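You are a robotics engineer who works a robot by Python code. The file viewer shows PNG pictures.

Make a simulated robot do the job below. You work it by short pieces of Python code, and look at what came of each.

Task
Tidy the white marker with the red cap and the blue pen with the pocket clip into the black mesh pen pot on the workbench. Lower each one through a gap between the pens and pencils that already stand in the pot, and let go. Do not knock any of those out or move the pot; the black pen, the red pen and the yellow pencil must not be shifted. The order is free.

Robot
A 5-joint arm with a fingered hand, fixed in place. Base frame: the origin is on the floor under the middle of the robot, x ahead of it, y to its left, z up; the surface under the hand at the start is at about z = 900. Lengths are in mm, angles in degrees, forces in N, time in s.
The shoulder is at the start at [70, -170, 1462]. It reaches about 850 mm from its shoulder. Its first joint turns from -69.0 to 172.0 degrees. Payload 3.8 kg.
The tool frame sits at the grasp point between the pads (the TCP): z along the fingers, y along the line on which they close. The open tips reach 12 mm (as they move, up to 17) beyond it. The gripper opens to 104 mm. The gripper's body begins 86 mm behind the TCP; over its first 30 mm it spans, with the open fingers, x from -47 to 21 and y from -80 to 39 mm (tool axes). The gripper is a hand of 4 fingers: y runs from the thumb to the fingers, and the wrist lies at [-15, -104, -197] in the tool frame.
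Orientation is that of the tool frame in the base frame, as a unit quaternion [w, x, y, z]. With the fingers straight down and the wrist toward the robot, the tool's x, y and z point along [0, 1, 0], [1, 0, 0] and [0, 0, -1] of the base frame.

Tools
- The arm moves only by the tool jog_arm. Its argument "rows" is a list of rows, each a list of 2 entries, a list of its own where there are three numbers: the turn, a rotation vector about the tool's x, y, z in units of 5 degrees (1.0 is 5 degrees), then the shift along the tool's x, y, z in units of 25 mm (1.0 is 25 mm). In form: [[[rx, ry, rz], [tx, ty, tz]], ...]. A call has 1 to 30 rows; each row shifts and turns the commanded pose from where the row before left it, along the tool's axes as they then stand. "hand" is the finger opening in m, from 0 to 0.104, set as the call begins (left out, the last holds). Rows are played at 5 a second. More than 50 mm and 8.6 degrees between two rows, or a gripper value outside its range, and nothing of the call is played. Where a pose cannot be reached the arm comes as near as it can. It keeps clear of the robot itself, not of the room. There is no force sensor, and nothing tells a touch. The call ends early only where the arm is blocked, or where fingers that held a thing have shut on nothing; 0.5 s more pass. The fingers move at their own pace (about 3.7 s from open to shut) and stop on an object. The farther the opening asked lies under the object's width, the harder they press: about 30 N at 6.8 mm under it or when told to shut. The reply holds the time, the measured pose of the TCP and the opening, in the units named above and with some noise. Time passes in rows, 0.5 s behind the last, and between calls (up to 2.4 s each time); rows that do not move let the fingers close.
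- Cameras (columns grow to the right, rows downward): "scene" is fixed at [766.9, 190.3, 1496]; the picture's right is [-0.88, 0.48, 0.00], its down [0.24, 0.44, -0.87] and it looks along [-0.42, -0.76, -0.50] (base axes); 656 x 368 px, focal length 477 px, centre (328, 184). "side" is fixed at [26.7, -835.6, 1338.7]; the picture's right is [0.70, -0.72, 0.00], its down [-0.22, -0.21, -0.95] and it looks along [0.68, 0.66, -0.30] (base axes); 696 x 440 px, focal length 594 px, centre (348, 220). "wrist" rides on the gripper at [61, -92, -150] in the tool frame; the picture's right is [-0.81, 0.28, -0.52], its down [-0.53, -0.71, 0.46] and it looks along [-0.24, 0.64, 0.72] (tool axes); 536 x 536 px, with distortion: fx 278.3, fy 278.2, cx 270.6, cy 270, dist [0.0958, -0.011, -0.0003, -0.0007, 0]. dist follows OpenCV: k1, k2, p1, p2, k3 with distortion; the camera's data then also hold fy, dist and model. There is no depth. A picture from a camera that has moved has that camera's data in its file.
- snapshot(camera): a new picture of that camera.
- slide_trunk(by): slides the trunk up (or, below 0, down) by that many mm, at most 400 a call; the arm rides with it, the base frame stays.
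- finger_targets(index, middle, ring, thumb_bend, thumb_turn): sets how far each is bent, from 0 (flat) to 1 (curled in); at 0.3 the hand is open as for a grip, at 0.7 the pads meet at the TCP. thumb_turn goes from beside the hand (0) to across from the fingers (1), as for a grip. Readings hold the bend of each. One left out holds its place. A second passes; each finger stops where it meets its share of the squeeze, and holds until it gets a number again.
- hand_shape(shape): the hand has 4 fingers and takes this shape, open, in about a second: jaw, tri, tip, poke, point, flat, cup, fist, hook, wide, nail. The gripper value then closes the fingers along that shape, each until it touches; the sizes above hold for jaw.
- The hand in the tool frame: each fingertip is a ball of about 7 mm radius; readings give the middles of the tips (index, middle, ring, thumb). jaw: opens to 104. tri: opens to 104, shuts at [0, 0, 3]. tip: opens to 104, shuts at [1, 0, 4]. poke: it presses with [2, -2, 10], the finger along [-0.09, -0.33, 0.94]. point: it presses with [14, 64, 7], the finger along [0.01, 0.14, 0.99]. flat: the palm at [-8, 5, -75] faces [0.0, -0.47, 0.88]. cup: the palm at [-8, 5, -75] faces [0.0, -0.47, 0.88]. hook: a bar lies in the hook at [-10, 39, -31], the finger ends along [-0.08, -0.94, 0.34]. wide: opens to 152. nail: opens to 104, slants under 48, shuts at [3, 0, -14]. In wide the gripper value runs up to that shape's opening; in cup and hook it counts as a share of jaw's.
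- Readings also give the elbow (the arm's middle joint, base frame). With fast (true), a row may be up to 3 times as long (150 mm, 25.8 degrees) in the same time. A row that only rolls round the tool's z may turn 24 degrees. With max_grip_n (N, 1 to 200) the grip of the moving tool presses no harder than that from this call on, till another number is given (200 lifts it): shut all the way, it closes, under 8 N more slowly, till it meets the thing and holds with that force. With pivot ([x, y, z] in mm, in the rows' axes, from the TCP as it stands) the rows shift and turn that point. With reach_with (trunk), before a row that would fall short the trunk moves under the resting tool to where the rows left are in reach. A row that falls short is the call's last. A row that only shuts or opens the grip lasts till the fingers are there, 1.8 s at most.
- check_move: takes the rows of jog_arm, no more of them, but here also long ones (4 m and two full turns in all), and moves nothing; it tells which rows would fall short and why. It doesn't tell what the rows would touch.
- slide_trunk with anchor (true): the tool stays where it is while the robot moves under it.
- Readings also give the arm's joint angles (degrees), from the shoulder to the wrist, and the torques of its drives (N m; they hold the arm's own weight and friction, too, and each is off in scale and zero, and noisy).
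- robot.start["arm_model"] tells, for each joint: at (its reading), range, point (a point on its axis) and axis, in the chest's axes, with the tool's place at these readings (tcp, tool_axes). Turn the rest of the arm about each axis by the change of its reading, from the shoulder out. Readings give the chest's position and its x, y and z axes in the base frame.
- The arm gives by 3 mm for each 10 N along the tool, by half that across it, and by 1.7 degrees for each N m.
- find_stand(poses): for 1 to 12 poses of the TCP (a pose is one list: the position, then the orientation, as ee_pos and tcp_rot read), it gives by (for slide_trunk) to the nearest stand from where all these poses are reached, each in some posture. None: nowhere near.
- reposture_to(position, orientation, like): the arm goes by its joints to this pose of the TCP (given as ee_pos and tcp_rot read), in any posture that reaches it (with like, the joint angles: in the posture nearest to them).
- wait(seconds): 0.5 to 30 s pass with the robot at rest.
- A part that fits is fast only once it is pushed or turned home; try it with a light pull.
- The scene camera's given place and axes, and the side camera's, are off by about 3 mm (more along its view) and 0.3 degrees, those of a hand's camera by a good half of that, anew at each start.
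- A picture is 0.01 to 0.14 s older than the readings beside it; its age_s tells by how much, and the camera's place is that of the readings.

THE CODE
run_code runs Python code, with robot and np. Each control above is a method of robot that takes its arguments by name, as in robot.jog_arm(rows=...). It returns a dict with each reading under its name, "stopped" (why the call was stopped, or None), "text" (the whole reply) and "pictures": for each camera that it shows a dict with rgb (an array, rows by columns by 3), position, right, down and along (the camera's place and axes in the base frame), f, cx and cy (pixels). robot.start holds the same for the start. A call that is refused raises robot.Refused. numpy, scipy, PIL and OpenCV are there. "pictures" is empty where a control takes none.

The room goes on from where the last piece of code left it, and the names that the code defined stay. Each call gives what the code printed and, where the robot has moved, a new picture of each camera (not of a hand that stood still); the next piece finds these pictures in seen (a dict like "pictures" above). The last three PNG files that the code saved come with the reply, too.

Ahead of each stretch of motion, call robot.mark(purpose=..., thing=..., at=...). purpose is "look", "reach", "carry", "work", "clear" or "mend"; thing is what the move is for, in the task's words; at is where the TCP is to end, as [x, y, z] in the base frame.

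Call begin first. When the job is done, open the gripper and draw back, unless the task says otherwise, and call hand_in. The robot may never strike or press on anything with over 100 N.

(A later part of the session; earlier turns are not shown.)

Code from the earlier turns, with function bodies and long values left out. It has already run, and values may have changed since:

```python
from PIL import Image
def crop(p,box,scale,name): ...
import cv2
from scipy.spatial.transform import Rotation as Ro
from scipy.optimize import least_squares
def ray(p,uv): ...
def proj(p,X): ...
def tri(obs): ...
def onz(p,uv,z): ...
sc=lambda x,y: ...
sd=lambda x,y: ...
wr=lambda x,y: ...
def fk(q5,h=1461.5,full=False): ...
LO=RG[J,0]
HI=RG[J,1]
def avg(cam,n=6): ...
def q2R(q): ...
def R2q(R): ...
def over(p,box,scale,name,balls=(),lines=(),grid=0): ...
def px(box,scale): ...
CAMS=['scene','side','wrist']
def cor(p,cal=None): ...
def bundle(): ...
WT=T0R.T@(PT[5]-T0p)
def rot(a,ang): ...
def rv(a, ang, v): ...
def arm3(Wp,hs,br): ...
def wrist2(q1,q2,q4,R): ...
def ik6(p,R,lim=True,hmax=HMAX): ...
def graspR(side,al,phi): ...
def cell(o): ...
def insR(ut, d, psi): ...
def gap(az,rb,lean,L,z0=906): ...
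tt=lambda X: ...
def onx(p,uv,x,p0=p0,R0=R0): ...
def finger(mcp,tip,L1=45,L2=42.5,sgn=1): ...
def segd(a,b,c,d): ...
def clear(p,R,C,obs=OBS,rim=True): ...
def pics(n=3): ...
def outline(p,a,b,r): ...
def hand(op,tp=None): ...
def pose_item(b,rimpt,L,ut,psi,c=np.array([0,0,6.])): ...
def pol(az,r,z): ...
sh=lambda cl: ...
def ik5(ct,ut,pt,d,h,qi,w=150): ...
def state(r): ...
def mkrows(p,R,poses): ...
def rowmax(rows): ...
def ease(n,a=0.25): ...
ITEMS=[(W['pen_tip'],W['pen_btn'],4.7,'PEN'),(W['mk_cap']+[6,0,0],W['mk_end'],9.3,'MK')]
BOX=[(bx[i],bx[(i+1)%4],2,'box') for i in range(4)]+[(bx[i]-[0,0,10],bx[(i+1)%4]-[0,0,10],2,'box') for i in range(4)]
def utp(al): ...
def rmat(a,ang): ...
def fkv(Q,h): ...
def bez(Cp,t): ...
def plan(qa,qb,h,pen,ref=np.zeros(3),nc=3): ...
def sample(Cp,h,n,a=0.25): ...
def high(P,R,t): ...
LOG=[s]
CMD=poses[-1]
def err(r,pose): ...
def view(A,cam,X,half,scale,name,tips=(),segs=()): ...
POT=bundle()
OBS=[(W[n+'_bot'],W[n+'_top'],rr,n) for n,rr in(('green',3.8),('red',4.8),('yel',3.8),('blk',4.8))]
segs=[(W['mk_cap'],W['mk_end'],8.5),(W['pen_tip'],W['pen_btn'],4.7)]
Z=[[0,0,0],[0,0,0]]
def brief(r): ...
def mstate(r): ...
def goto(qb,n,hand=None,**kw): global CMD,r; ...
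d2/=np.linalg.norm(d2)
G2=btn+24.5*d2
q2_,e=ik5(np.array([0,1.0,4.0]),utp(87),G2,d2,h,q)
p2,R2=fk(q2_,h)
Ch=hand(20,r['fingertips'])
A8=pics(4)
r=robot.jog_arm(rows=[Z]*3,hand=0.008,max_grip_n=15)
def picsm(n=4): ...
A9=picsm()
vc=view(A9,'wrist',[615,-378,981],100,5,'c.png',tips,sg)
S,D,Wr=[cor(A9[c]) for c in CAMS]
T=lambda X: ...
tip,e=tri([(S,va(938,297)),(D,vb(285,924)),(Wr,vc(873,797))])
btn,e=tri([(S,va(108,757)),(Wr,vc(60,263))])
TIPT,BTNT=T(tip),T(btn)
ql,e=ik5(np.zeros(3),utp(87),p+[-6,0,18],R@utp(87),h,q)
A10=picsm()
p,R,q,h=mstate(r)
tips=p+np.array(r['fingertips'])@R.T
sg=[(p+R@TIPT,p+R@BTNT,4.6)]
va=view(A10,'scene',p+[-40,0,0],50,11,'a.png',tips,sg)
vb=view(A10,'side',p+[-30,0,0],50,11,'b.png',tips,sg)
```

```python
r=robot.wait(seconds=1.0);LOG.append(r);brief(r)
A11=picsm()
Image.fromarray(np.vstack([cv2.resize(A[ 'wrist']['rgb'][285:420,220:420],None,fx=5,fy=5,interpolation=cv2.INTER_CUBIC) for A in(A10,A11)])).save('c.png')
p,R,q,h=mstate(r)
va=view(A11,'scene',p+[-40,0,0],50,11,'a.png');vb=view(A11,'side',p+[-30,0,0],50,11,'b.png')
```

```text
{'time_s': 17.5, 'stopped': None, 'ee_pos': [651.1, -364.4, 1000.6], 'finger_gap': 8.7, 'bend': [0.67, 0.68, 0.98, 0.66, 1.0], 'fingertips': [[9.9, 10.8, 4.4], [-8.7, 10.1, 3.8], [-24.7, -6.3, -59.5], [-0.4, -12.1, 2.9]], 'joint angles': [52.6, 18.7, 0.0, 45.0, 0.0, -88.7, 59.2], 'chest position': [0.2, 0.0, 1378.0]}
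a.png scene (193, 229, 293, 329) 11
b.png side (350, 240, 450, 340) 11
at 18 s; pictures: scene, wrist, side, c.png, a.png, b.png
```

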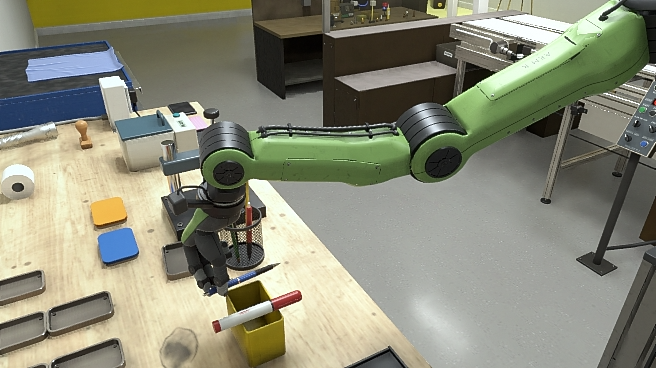

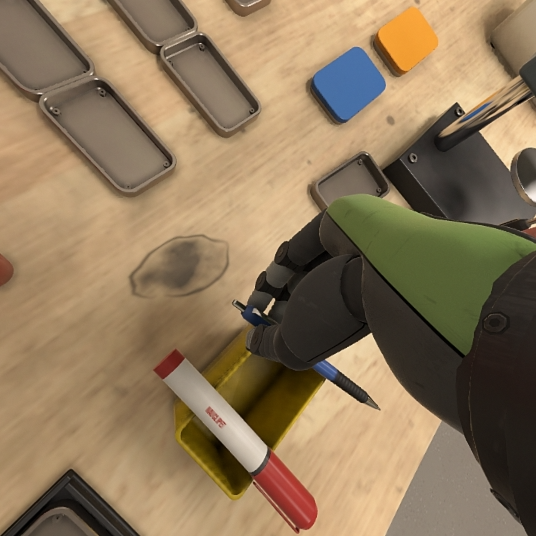

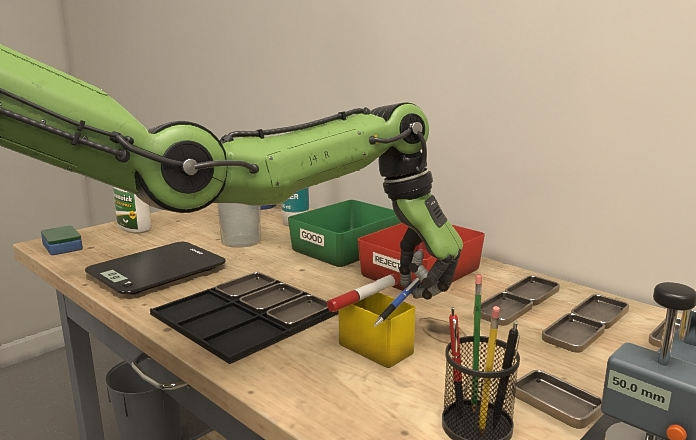

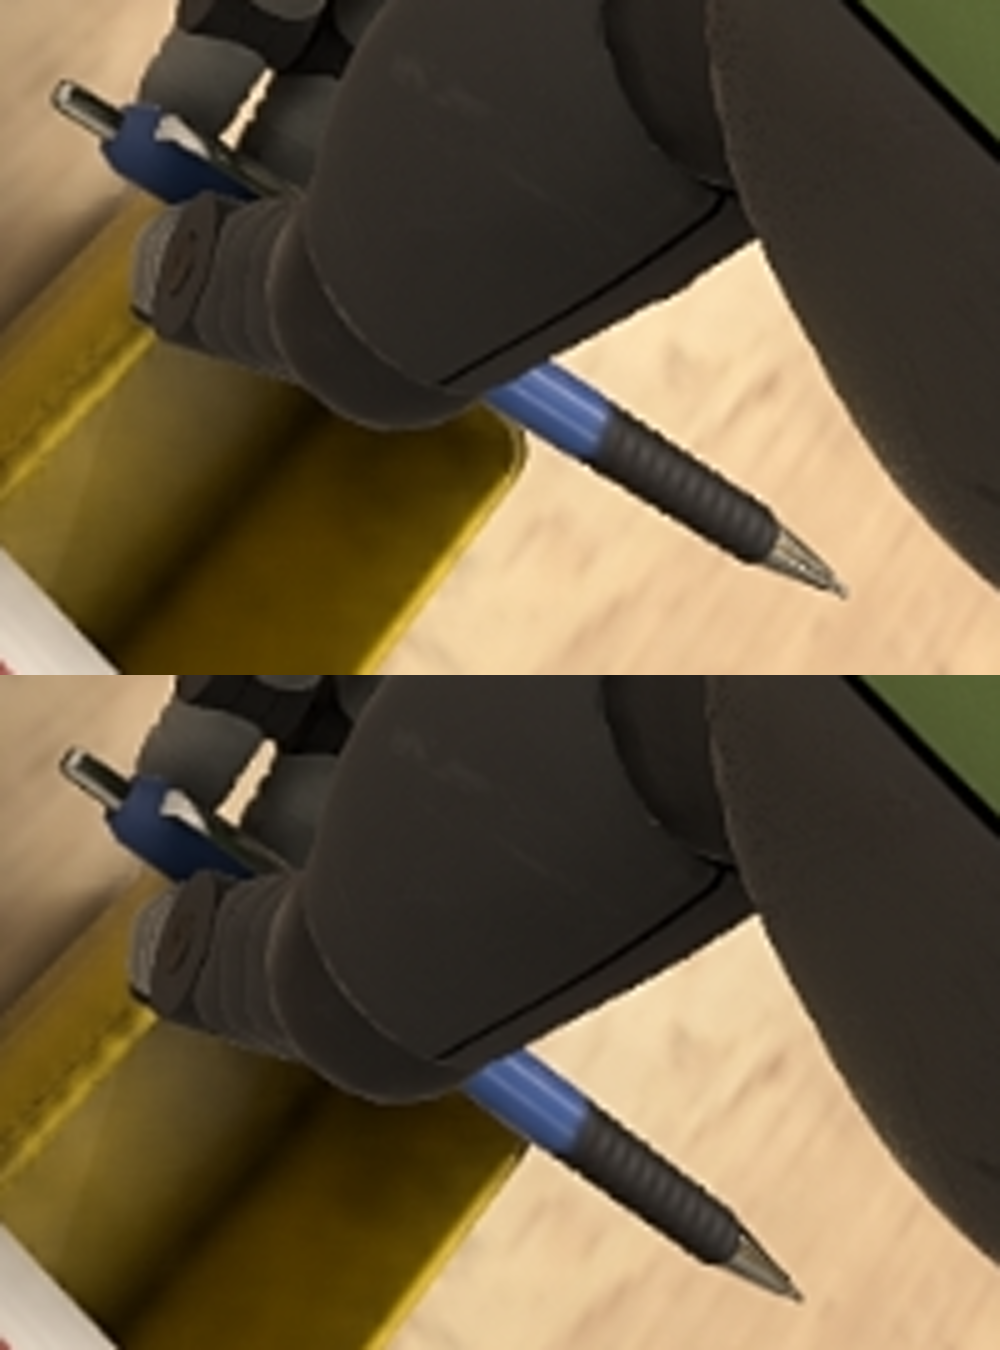

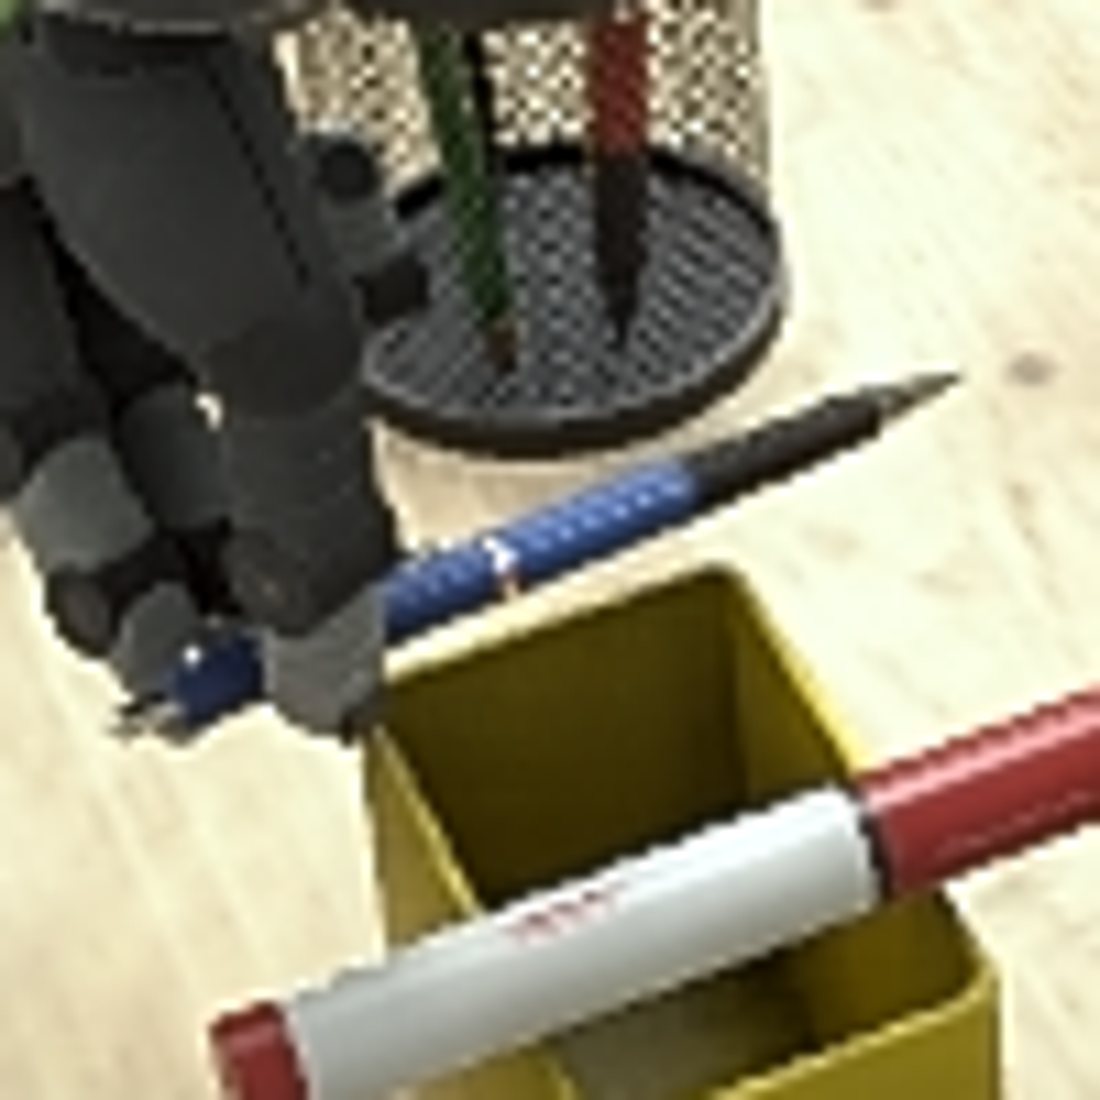

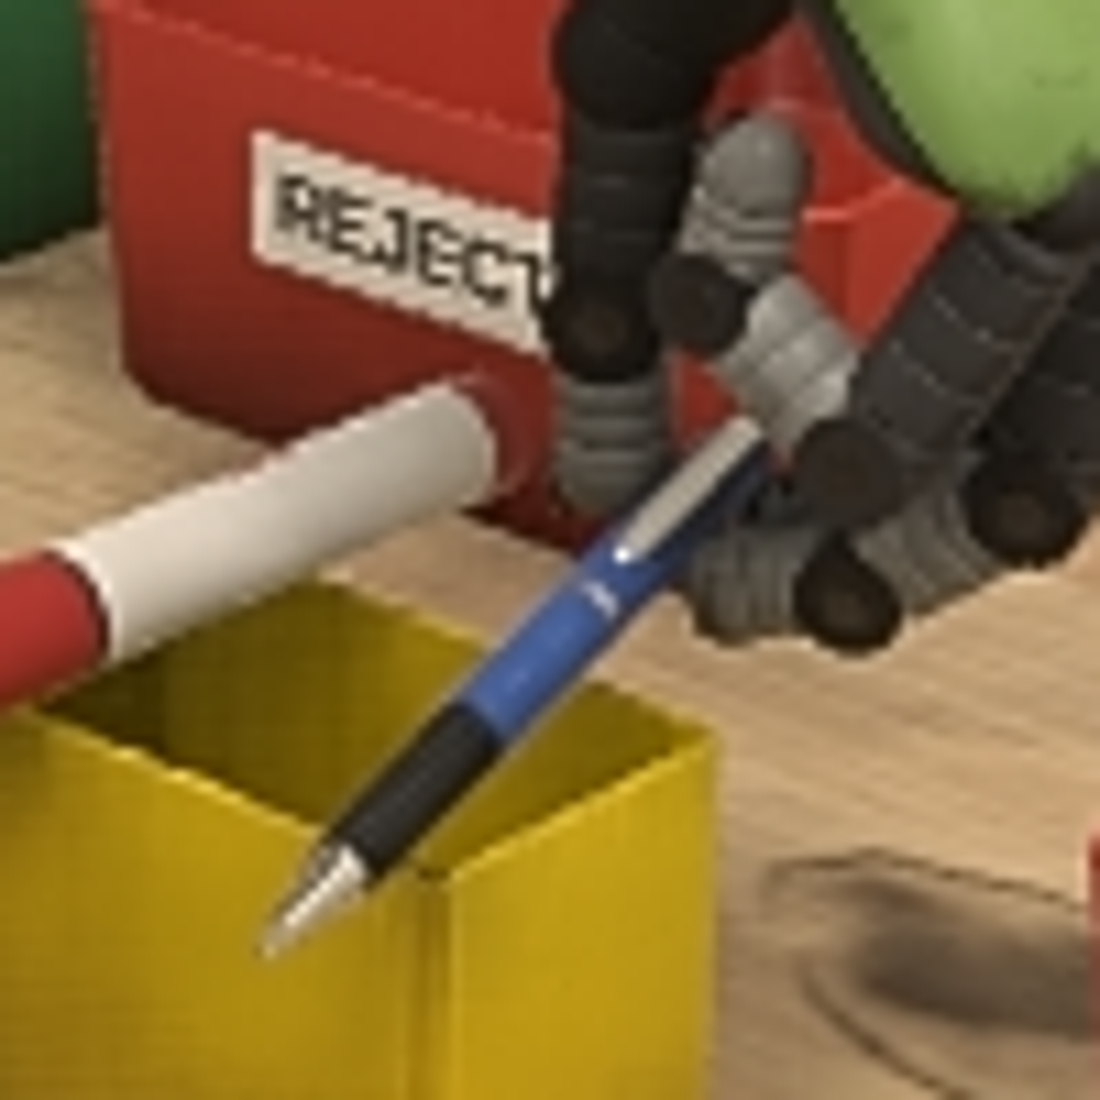

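```python
S,D,Wr=[cor(A11[c]) for c in CAMS]
T=lambda X:R.T@(X-p)
w1=px((220,285),5);w2=px((220,285-135),5)
tip,e=tri([(S,va(963,375)),(D,vb(262,960)),(Wr,w2(803,1302))]);print('tip',tip,e,T(tip))
btn,e=tri([(S,va(112,722)),(Wr,w2(68,757))]);print('btn',btn,e,T(btn),np.linalg.norm(btn-tip))
TIPT,BTNT=T(tip),T(btn)
S,D,Wr=[cor(A10[c]) for c in CAMS];p_,R_,_,_=mstate(LOG[-2]);a=px((193,228),11);b=px((350,239),11)
t_,e=tri([(S,a(948,323)),(D,b(313,920)),(Wr,w1(848,597))]);print('tip',t_,e,R_.T@(t_-p_))
t_,e=tri([(S,a(118,748)),(Wr,w1(60,90))]);print('btn',t_,e,R_.T@(t_-p_))
for x in(582,600,638): print(tip+(btn-tip)*(x-tip[0])/(btn[0]-tip[0]))
```

```text
tip [ 538.81 -387.72  984.36] [array([0.3 , 0.49]), array([ 0.25, -0.31]), array([ 0.84, -0.25])] [-115.47   -4.99   13.14]
btn [ 676.1  -355.3  1004.29] [array([0.01, 0.  ]), array([-0.  ,  0.05])] [26.12 -0.85 -2.09] 142.46837791686482
tip [ 539.27 -394.21  992.36] [array([-0.43,  0.32]), array([-0.23,  0.14]), array([1.14, 0.57])] [-116.38   -1.58    4.47]
btn [ 675.72 -355.27 1001.45] [array([-0.02,  0.01]), array([0.07, 0.04])] [25.75  0.32  1.01]
[ 582.   -377.52  990.63]
[ 600.   -373.27  993.24]
[ 638.   -364.3   998.76]
at 18 s; pictures: none, as the robot has not moved
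```

```python
robot.mark(purpose="mend",thing="blue pen with the pocket clip",at=(p+[0,8,-3]).round().tolist())
ql,e=ik5(np.zeros(3),utp(87),p+[0,8,-3],R@utp(87),h,q)
poses=[fk(q+(ql-q)*t,h) for t in(.5,1)]
r=robot.jog_arm(rows=mkrows(p,R,poses)+[Z]*2,hand=0.0,max_grip_n=4.5);LOG.append(r);brief(r)
A12=picsm()
def cmp(As,name='c.png',box=(220,285,420,420),k=5):
    Image.fromarray(np.vstack([cv2.resize(A['wrist']['rgb'][box[1]:box[3],box[0]:box[2]],None,fx=k,fy=k,interpolation=cv2.INTER_CUBIC) for A in As])).save(name)
cmp((A11,A12))
p,R,q,h=mstate(r)
va=view(A12,'scene',p+[-40,0,0],50,11,'a.png');vb=view(A12,'side',p+[-30,0,0],50,11,'b.png')
```

```text
{'time_s': 18.6, 'stopped': None, 'ee_pos': [650.8, -355.8, 997.0], 'finger_gap': 6.4, 'bend': [0.67, 0.68, 1.0, 0.67, 1.0], 'fingertips': [[7.2, 9.7, 4.0], [-7.5, 9.1, 4.4], [-24.7, -4.9, -62.8], [0.3, -11.4, 3.6]], 'joint angles': [52.4, 18.1, 0.0, 45.2, 0.0, -89.0, 59.7], 'chest position': [0.2, -0.1, 1378.0]}
a.png scene (195, 233, 295, 333) 11
b.png side (346, 240, 446, 340) 11
at 19 s; pictures: scene, wrist, side, c.png, a.png, b.png
```

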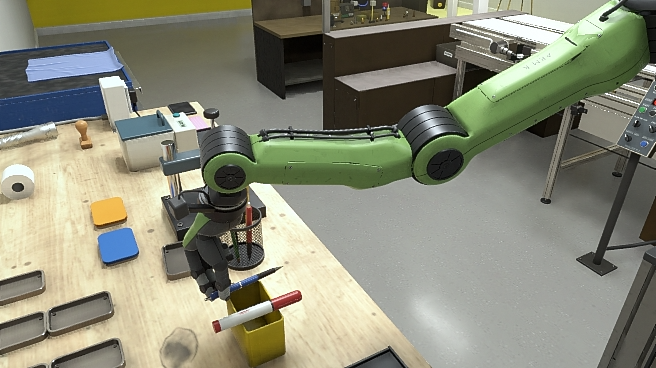

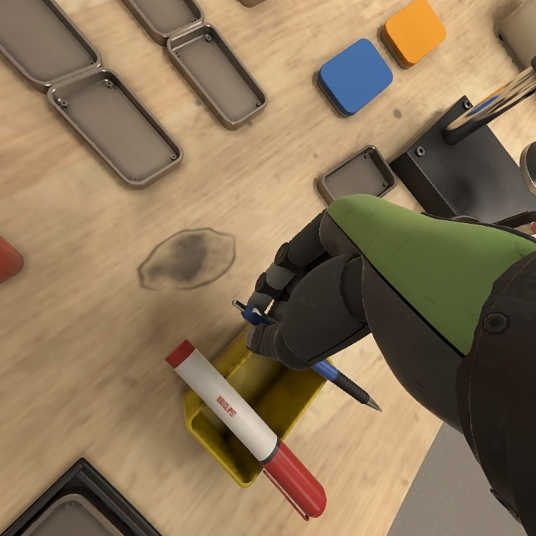

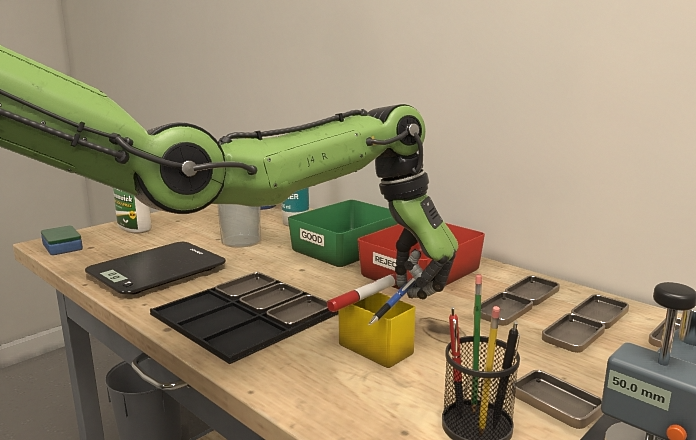

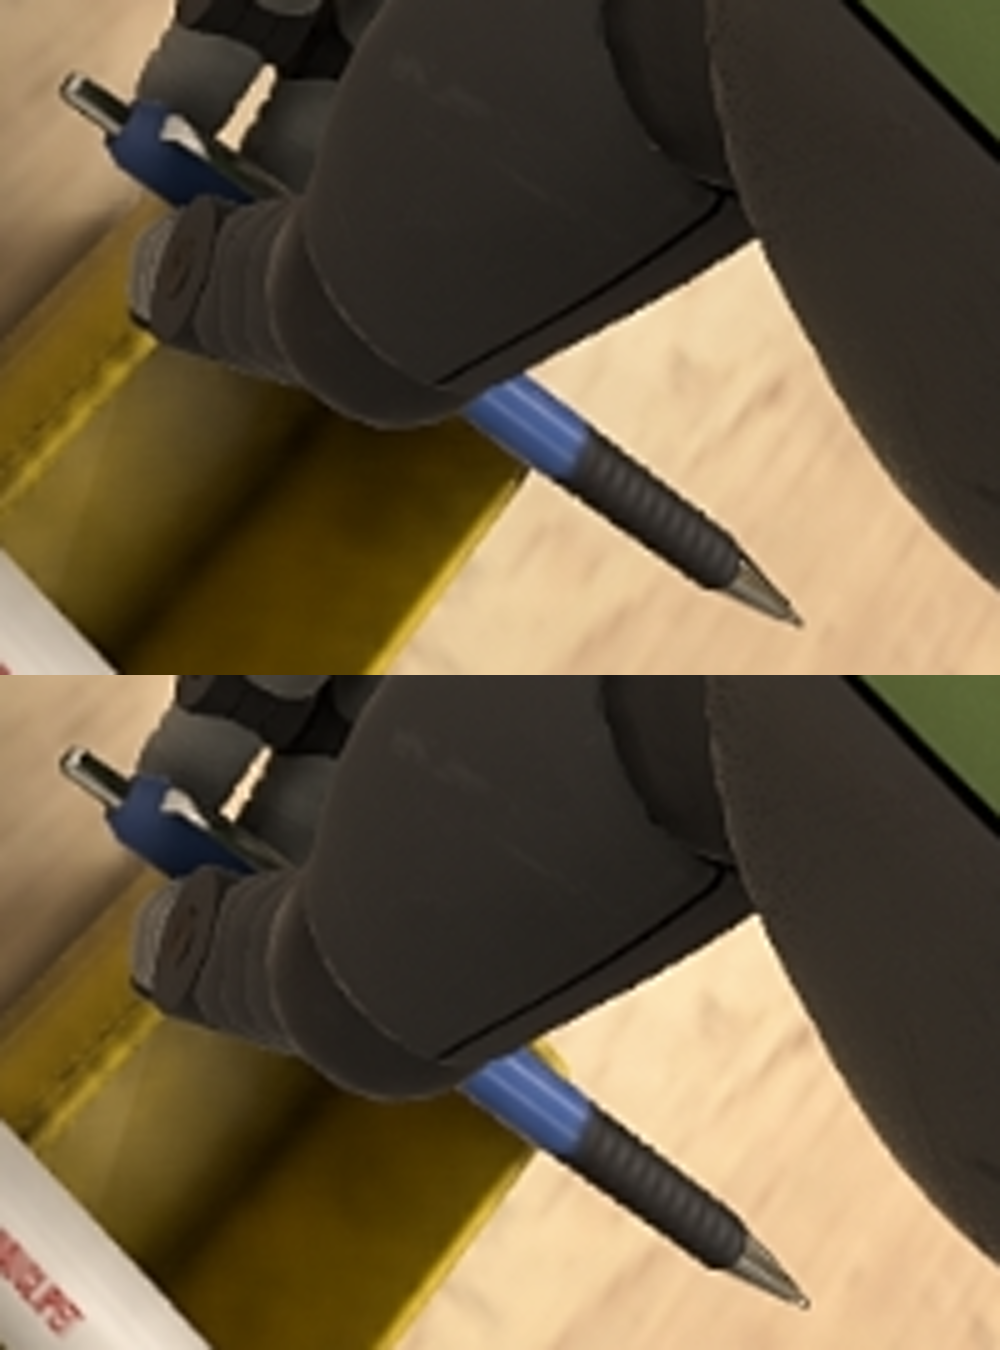

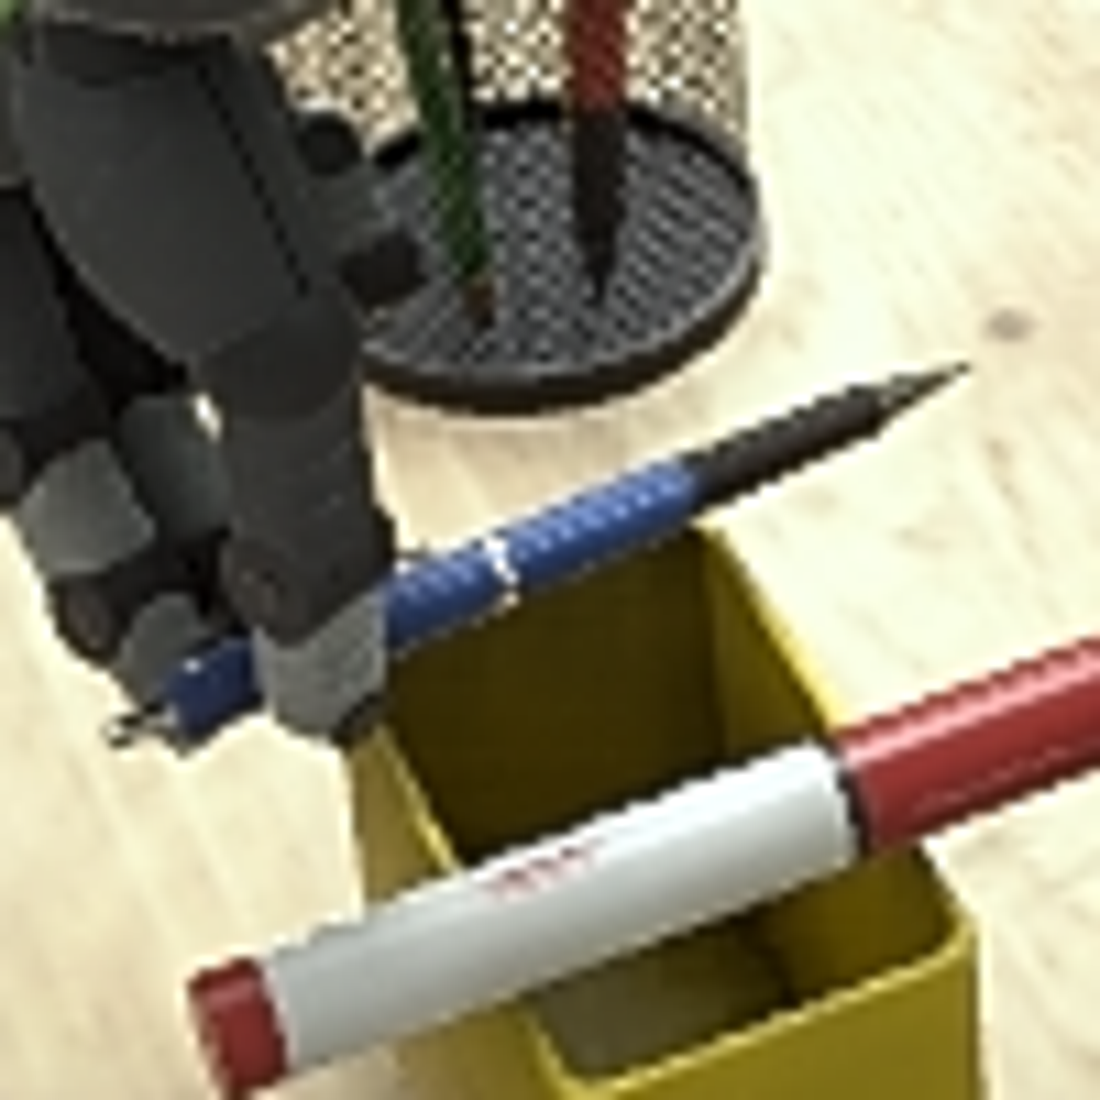

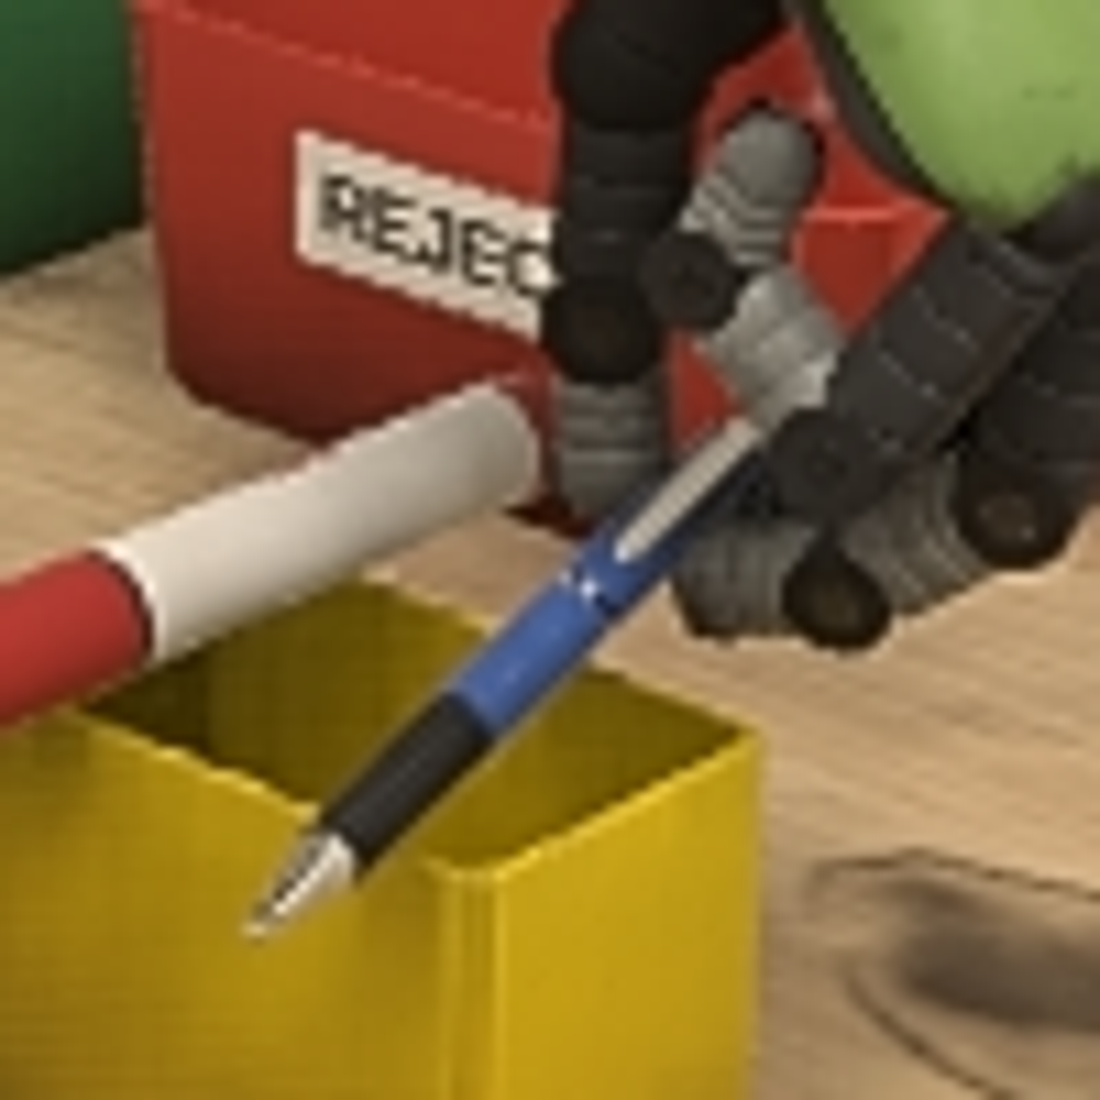

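```python
r=robot.wait(seconds=1.0);LOG.append(r);brief(r)
A13=picsm();cmp((A12,A13))
p,R,q,h=mstate(r)
TIPT=np.array([-115.2,-5.4,12.4]);BTNT=np.array([25.6,-0.8,-2.0]);UP_=(TIPT-BTNT)/np.linalg.norm(TIPT-BTNT)
b=pol(162.5,17,909);up=pol(162.5,30,1002)-b;up/=np.linalg.norm(up)
for hh in(1100,1130,1150,1165):
    qi,e=ik5(TIPT,UP_,b,-up,hh,[-50,125,114,-100,-115]);pi,Ri=fk(qi,hh)
    print(hh,qi,round(e,2),pi,np.degrees(np.arctan2(Ri[1,1],Ri[0,1])).round(1),sh(clear(pi,Ri,hand(14))))
qi,e=ik5(TIPT,UP_,b,-up,1150,[-50,125,114,-100,-115])
def pen_pen(P,R,t):
    tp=P+R@TIPT;md=P+R@(TIPT/2)
    o=[]
    for X in(tp,md,P):
        zmin=np.interp(np.hypot(*(X[:,:2]-POT[:2]).T),[70,140],[1125,1020])
        o.append(np.maximum(0,np.minimum(zmin,X[0,2]+t*400)-X[:,2]))
    return np.concatenate(o)
Cp=plan(q,qi,h,pen_pen,ref=TIPT/2);Q,poses=sample(Cp,h,30,0.2)
for qq,(pp,RR) in zip(Q,poses): print(qq.round(),pp.round(),(pp+RR@TIPT).round())
rows=mkrows(p,R,poses);print(rowmax(rows));print(robot.check_move(rows=rows)['text'])
```

```text
{'time_s': 19.6, 'stopped': None, 'ee_pos': [650.9, -355.6, 997.0], 'finger_gap': 6.4, 'bend': [0.67, 0.68, 1.0, 0.67, 1.0], 'fingertips': [[7.2, 9.7, 4.0], [-7.5, 9.1, 4.4], [-24.7, -4.9, -62.8], [0.3, -11.4, 3.6]], 'joint angles': [52.4, 18.1, 0.0, 45.2, 0.0, -89.0, 59.7], 'chest position': [0.2, 0.0, 1378.0]}
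1100 [ -39.17  117.63  119.02  -93.4  -133.82] 0.0 [ 523.25 -525.19 1023.78] -106.2 [(6.2, 'th3', 'red'), (7.4, 'mid3', 'yel'), (9.2, 'mid3', 'rim')]
1130 [ -47.    121.13  116.9   -94.83 -126.2 ] 0.0 [ 523.26 -525.2  1023.78] -105.6 [(6.3, 'th3', 'red'), (7.4, 'mid3', 'yel'), (9.2, 'mid3', 'rim')]
1150 [ -52.08  123.33  115.21  -95.55 -121.44] 0.0 [ 523.28 -525.21 1023.79] -105.0 [(6.3, 'th3', 'red'), (7.3, 'mid3', 'yel'), (9.2, 'mid3', 'rim')]
1165 [ -55.82  124.92  113.79  -96.   -118.03] 0.0 [ 523.29 -525.22 1023.79] -104.5 [(6.4, 'th3', 'red'), (7.3, 'mid3', 'yel'), (9.2, 'mid3', 'rim')]
[ 52.  18.  46. -89.  58.] [ 650. -356. 1000.] [ 538. -383.  985.]
[ 51.  18.  50. -91.  54.] [ 646. -357. 1006.] [ 536. -392.  992.]
[ 49.  19.  55. -93.  48.] [ 639. -357. 1013.] [ 533. -405. 1002.]
[ 46.  19.  61. -95.  40.] [ 628. -357. 1022.] [ 532. -420. 1013.]
[ 44.  19.  68. -97.  31.] [ 616. -356. 1029.] [ 531. -435. 1027.]
[ 40.  20.  75. -98.  20.] [ 602. -356. 1036.] [ 533. -449. 1040.]
[ 37.  20.  81. -99.  10.] [ 588. -358. 1041.] [ 537. -461. 1054.]
[  34.   21.   87. -100.    0.] [ 574. -362. 1046.] [ 542. -471. 1069.]
[  31.   21.   93. -100.  -10.] [ 559. -369. 1050.] [ 547. -479. 1084.]
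[ 27.  23.  98. -99. -19.] [ 545. -379. 1054.] [ 552. -485. 1100.]
[ 24.  25. 103. -98. -29.] [ 531. -391. 1059.] [ 556. -489. 1116.]
[ 20.  27. 108. -97. -38.] [ 517. -406. 1065.] [ 558. -492. 1132.]
[ 16.  30. 111. -95. -47.] [ 503. -423. 1073.] [ 559. -492. 1148.]
[ 12.  33. 115. -94. -55.] [ 491. -441. 1083.] [ 559. -491. 1162.]
[  8.  37. 118. -91. -62.] [ 479. -459. 1094.] [ 558. -488. 1174.]
[  4.  42. 120. -89. -69.] [ 468. -477. 1107.] [ 556. -483. 1182.]
[ -1.  48. 122. -87. -76.] [ 459. -493. 1121.] [ 553. -479. 1187.]
[ -5.  54. 123. -85. -81.] [ 453. -508. 1136.] [ 550. -474. 1188.]
[-10.  60. 124. -83. -86.] [ 449. -521. 1151.] [ 547. -470. 1185.]
[-14.  67. 124. -82. -91.] [ 448. -531. 1166.] [ 544. -467. 1179.]
[-19.  75. 124. -81. -95.] [ 450. -539. 1180.] [ 540. -467. 1171.]
[-24.  82. 124. -81. -99.] [ 454. -545. 1193.] [ 537. -470. 1161.]
[ -28.   90.  123.  -81. -103.] [ 462. -548. 1206.] [ 534. -476. 1151.]
[ -33.   97.  122.  -82. -106.] [ 472. -549. 1217.] [ 533. -484. 1143.]
[ -38.  104.  120.  -84. -110.] [ 484. -547. 1227.] [ 533. -494. 1136.]
[ -43.  111.  119.  -86. -113.] [ 497. -542. 1236.] [ 534. -505. 1133.]
[ -46.  116.  117.  -90. -116.] [ 508. -537. 1243.] [ 536. -514. 1133.]
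[ -50.  120.  116.  -93. -119.] [ 517. -531. 1248.] [ 538. -522. 1134.]
[ -51.  123.  115.  -95. -121.] [ 522. -527. 1251.] [ 539. -527. 1136.]
[ -52.  123.  115.  -96. -121.] [ 523. -525. 1252.] [ 540. -529. 1137.]
(np.float64(12.517091062426482), np.float64(24.393439701054685))
every row is in reach
fingertips at the last pose, as now bent (base frame): [[524.0, -536.0, 1259.0], [525.0, -536.0, 1243.0], [464.0, -506.0, 1223.0], [529.0, -516.0, 1251.0]]
at 20 s; pictures: scene, wrist, side, c.png
```

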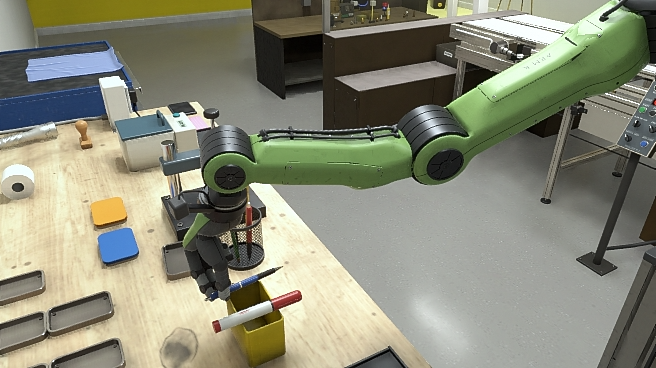

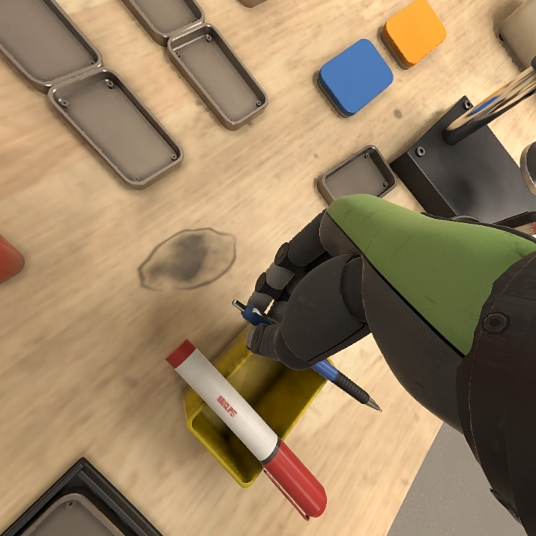

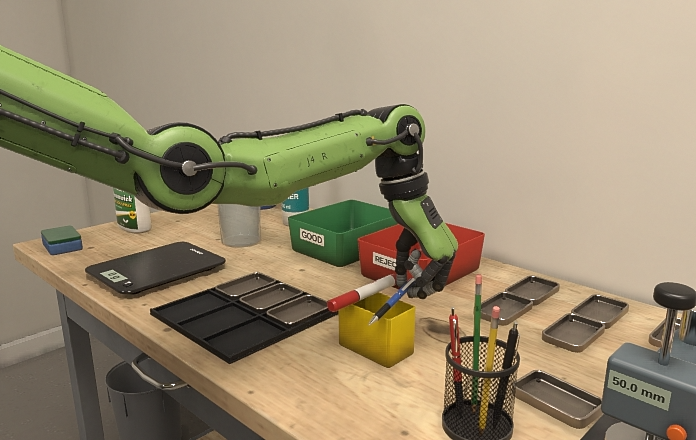

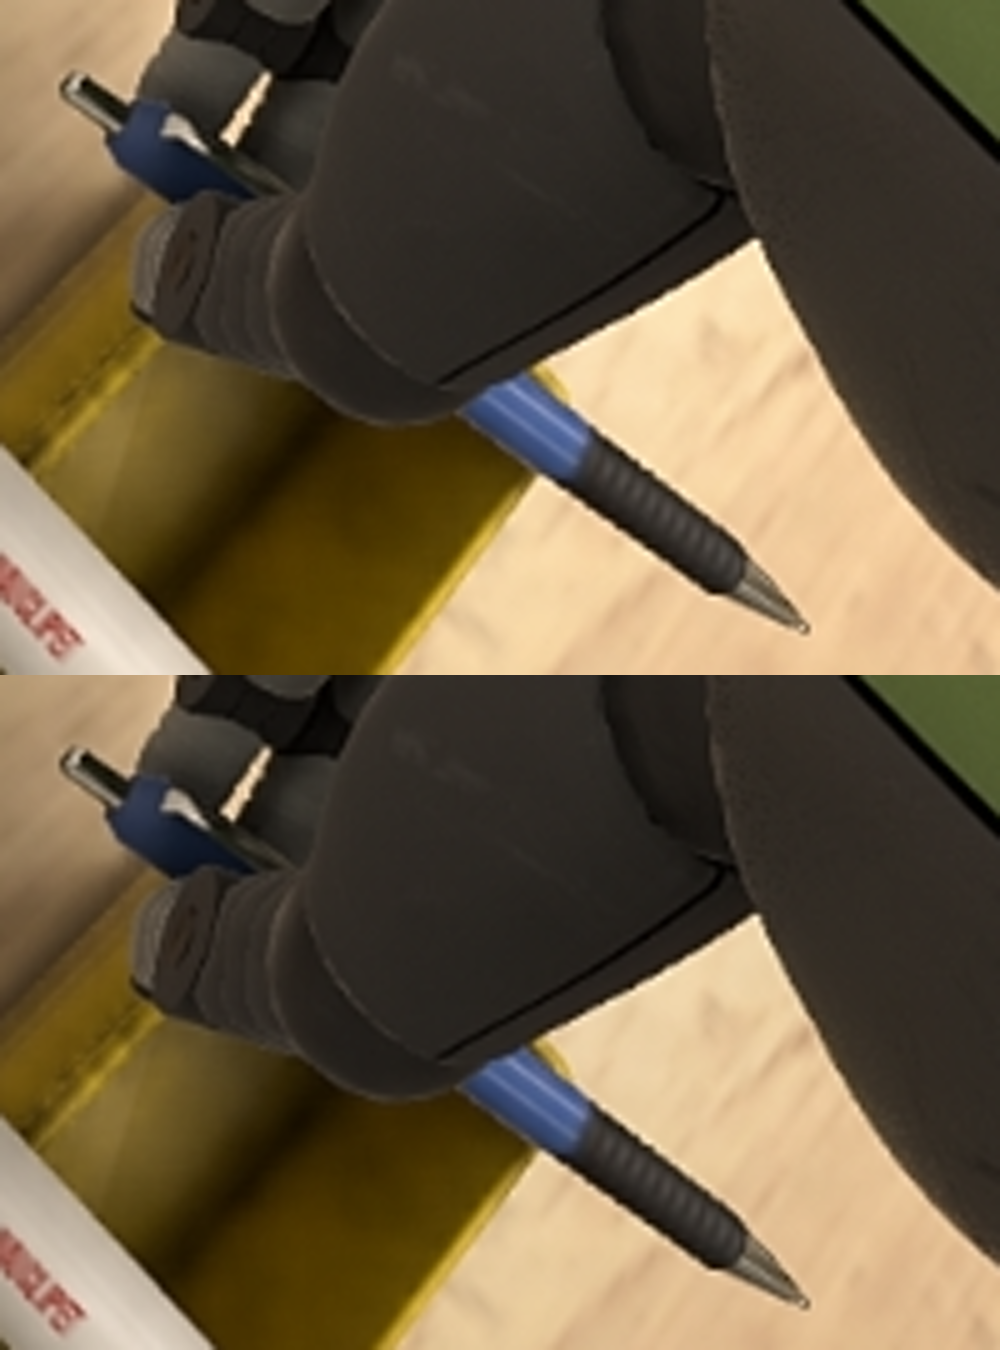

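```python
def plan(qa,qb,h,pen,ref=np.zeros(3),nc=4,wr=120,x0=None):
    t=np.linspace(0,1,41)
    def f(x):
        Q=bez(np.vstack([qa,x.reshape(-1,5),qb]),t);P,R=fkv(Q,h)
        dR=Ro.from_matrix(np.transpose(R[:-1],(0,2,1))@R[1:]).as_rotvec()
        return np.r_[np.diff(P+R@ref,axis=0).ravel(),wr*dR.ravel(),1.5*np.diff(Q,axis=0).ravel(),3*np.diff(P,2,axis=0).ravel(),
            3*np.maximum(0,LO+3-Q).ravel(),3*np.maximum(0,Q-HI+3).ravel(),3*np.maximum(0,17.5-Q[:,1]),3*np.maximum(0,Q[:,2]-132),3*np.maximum(0,-106-Q[:,3]),pen(P,R,t)]
    if x0 is None: x0=np.array([qa+(qb-qa)*(i+1)/(nc+1) for i in range(nc)]).ravel()
    o=least_squares(f,x0);plan.cost=o.cost
    return np.vstack([qa,o.x.reshape(-1,5),qb])
HP=[(np.array(x,float),rr) for x,rr in(([0,0,0],22),([-10,30,-25],22),([-30,25,-38],14),([0,-25,-40],20),([-12,20,-82],35),([-12,-40,-115],38),(WT,55),([64,-98,-157],28))]
def ptseg(X,a,b):
    e=b-a;u=np.clip((X-a)@e/(e@e),0,1);return np.linalg.norm(X-a-u[:,None]*e,axis=1)
PRESS=[(np.array([525,-705,1060.]),np.array([620,-705,1060.]),45,'press'),(np.array([525,-705,950.]),np.array([525,-705,1170.]),25,'press')]
POTC=[(np.r_[POT[:2],900],np.r_[POT[:2],985],45,'pot')]
def mkpen(pointset,obs,margin=45):
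    def f(P,R,t):
        o=[]
        for x,r1 in pointset:
            X=P+R@x
            for a,b,r2,_ in obs:
                d=ptseg(X,a,b)-r1-r2;m=np.minimum(margin,np.minimum(d[0]+250*t,d[-1]+250*(1-t)));o.append(0.7*np.maximum(0,m-d))
            o.append(np.maximum(0,960+r1-X[:,2]))
        return np.concatenate(o)
    return f
PP=[(TIPT*k,5) for k in(1,.75,.5,.25)]
ENV=OBS+POTC+ITEMS[1:]+BOX[:4]+PRESS
for wr_ in(150,300):
    Cp=plan(q,qi,h,mkpen(HP+PP,ENV),ref=TIPT/2,wr=wr_);Q,poses=sample(Cp,h,30,0.15)
    rows=mkrows(p,R,poses);a=np.array(rows);print(wr_,rowmax(rows),np.linalg.norm(a[:,0],axis=1).sum()*5,np.linalg.norm(a[:,1],axis=1).sum()*25)
Cpen=hand(8)+[(BTNT,TIPT,4.6,'PEN')]
for qq,(pp,RR) in zip(Q,poses): print(qq.round(),pp.round(),(pp+RR@TIPT).round(),sh(clear(pp,RR,Cpen,ENV))[:1])
print(np.degrees(Ro.from_matrix(R.T@poses[-1][1]).magnitude()))
```

```text
150 (np.float64(12.05483537652005), np.float64(20.334724915871202)) 299.5973632494775 502.4155305857297
300 (np.float64(11.803535255778355), np.float64(24.515522133126595)) 290.05457111662747 603.2950079703992
[ 52.  18.  47. -90.  58.] [ 649. -357. 1001.] [ 537. -384.  987.] [(9.8, 'mid3', 'box')]
[ 51.  19.  51. -92.  53.] [ 641. -360. 1009.] [ 531. -397.  998.] [(17.1, 'mid3', 'box')]
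[ 49.  20.  57. -96.  46.] [ 627. -365. 1020.] [ 523. -415. 1012.] [(27.6, 'idx3', 'box')]
[ 46.  21.  63. -99.  37.] [ 609. -371. 1029.] [ 514. -437. 1028.] [(37.1, 'idx3', 'box')]
[  43.   22.   70. -102.   27.] [ 589. -379. 1037.] [ 506. -459. 1043.] [(43.9, 'idx3', 'box')]
[  40.   23.   76. -104.   18.] [ 569. -388. 1042.] [ 500. -479. 1057.] [(41.2, 'PEN', 'red')]
[  37.   24.   82. -106.    8.] [ 550. -398. 1045.] [ 496. -498. 1070.] [(40.5, 'PEN', 'red')]
[  33.   26.   87. -107.   -1.] [ 530. -409. 1048.] [ 494. -514. 1082.] [(43.6, 'PEN', 'red')]
[  30.   28.   91. -107.  -10.] [ 511. -422. 1051.] [ 493. -528. 1093.] [(43.4, 'PEN', 'yel')]
[  27.   29.   96. -108.  -19.] [ 492. -436. 1054.] [ 494. -540. 1105.] [(42.0, 'PEN', 'yel')]
[  23.   32.  100. -107.  -27.] [ 475. -451. 1057.] [ 495. -549. 1116.] [(45.7, 'PEN', 'yel')]
[  19.   34.  103. -107.  -36.] [ 458. -466. 1062.] [ 496. -555. 1126.] [(51.0, 'PEN', 'yel')]
[  16.   37.  107. -107.  -44.] [ 442. -483. 1069.] [ 498. -559. 1136.] [(57.2, 'PEN', 'yel')]
[  12.   40.  110. -106.  -52.] [ 427. -499. 1078.] [ 499. -561. 1144.] [(63.9, 'PEN', 'yel')]
[   8.   43.  113. -105.  -59.] [ 414. -515. 1088.] [ 500. -561. 1152.] [(70.9, 'PEN', 'yel')]
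[   4.   47.  115. -104.  -66.] [ 403. -530. 1101.] [ 500. -559. 1158.] [(77.6, 'PEN', 'yel')]
[  -1.   52.  117. -103.  -73.] [ 394. -544. 1115.] [ 500. -556. 1162.] [(83.1, 'PEN', 'yel')]
[  -5.   56.  119. -102.  -79.] [ 388. -557. 1131.] [ 499. -552. 1164.] [(86.7, 'PEN', 'yel')]
[ -10.   62.  121. -100.  -85.] [ 385. -567. 1149.] [ 498. -548. 1165.] [(88.5, 'PEN', 'yel')]
[-14.  68. 122. -99. -90.] [ 386. -575. 1167.] [ 498. -543. 1165.] [(89.1, 'PEN', 'yel')]
[-19.  74. 123. -98. -94.] [ 391. -579. 1184.] [ 498. -539. 1163.] [(88.5, 'PEN', 'yel')]
[-24.  81. 123. -97. -98.] [ 400. -581. 1201.] [ 498. -535. 1160.] [(86.7, 'PEN', 'yel')]
[ -28.   87.  123.  -96. -102.] [ 412. -579. 1215.] [ 500. -531. 1156.] [(83.9, 'PEN', 'yel')]
[ -33.   94.  123.  -95. -105.] [ 428. -574. 1228.] [ 504. -528. 1152.] [(80.2, 'PEN', 'yel')]
[ -38.  101.  122.  -94. -108.] [ 447. -567. 1237.] [ 509. -526. 1147.] [(75.8, 'PEN', 'yel')]
[ -42.  108.  120.  -94. -112.] [ 469. -556. 1244.] [ 516. -525. 1143.] [(71.3, 'PEN', 'yel')]
[ -46.  114.  119.  -94. -115.] [ 490. -545. 1248.] [ 524. -525. 1139.] [(67.5, 'PEN', 'yel')]
[ -49.  119.  117.  -95. -118.] [ 508. -535. 1251.] [ 532. -527. 1137.] [(65.6, 'PEN', 'yel')]
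[ -51.  122.  116.  -95. -121.] [ 519. -528. 1252.] [ 538. -528. 1137.] [(65.2, 'PEN', 'yel')]
[ -52.  123.  115.  -96. -121.] [ 523. -525. 1252.] [ 540. -529. 1137.] [(65.2, 'PEN', 'yel')]
101.53180099616617
at 20 s; pictures: none, as the robot has not moved
```

```python
b=pol(162.5,17,909);up=pol(162.5,30.5,1002)-b;up/=np.linalg.norm(up)
qi,e=ik5(TIPT,UP_,b,-up,1160,qi)
Cp=plan(q,qi,h,mkpen(HP+PP,ENV),ref=TIPT/2,wr=150);Q,poses=sample(Cp,h,30,0.15)
rows=mkrows(p,R,poses);cl=[clear(pp,RR,Cpen,ENV)[0][0] for pp,RR in poses];print(np.array(cl),rowmax(rows))
txt=robot.check_move(rows=rows)['text'];print(txt)
assert min(cl[4:])>33 and txt.startswith('every')
robot.mark(purpose="carry",thing="blue pen with the pocket clip",at=fk(qi,1160)[0].round().tolist())
r=robot.jog_arm(rows=rows,fast=True);LOG.append(r);brief(r);CMD=poses[-1]
print('model - cmd',mstate(r)[0]-CMD[0],'meas - cmd',state(r)[0]-CMD[0],qi)
A14=picsm();cmp((A13,A14))
p,R,q,h=mstate(r);tips=p+np.array(r['fingertips'])@R.T;sg=[(p+R@TIPT,p+R@BTNT,4.6)]
va=view(A14,'scene',p+R@TIPT*.4,55,10,'a.png',tips,sg);vb=view(A14,'side',p+R@TIPT*.4,95,6,'b.png',tips,sg)
```

```text
[ 9.7 16.7 28.3 40.5 48.8 40.4 39.8 43.4 48.4 53.7 58.8 63.7 64.3 68.6 74.4 79.9 81.  84.  89.7 96.9 94.7 91.4 87.5 83.  78.1 73.  65.4 60.  57.5 56.8] (np.float64(12.063803910976036), np.float64(20.404675729375523))
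every row is in reach
fingertips at the last pose, as now bent (base frame): [[524.0, -536.0, 1249.0], [524.0, -536.0, 1233.0], [464.0, -506.0, 1213.0], [528.0, -516.0, 1240.0]]
{'time_s': 26.0, 'stopped': None, 'ee_pos': [522.5, -525.4, 1240.7], 'finger_gap': 7.2, 'bend': [0.67, 0.69, 1.0, 0.67, 1.0], 'fingertips': [[9.5, 10.8, 4.2], [-7.5, 9.1, 4.4], [-24.7, -4.9, -62.8], [0.7, -11.3, 2.8]], 'joint angles': [-54.7, 124.4, 0.0, 114.5, 0.0, -96.1, -118.9], 'chest position': [0.1, -0.2, 1378.0]}
model - cmd [-0.46  0.64 -0.7 ] meas - cmd [-0.21 -0.36 -1.  ] [ -54.86  124.54  114.26  -96.24 -118.71]
a.png scene (191, 60, 301, 170) 10
b.png side (377, 89, 567, 279) 6
at 26 s; pictures: scene, wrist, side, c.png, a.png, b.png
```

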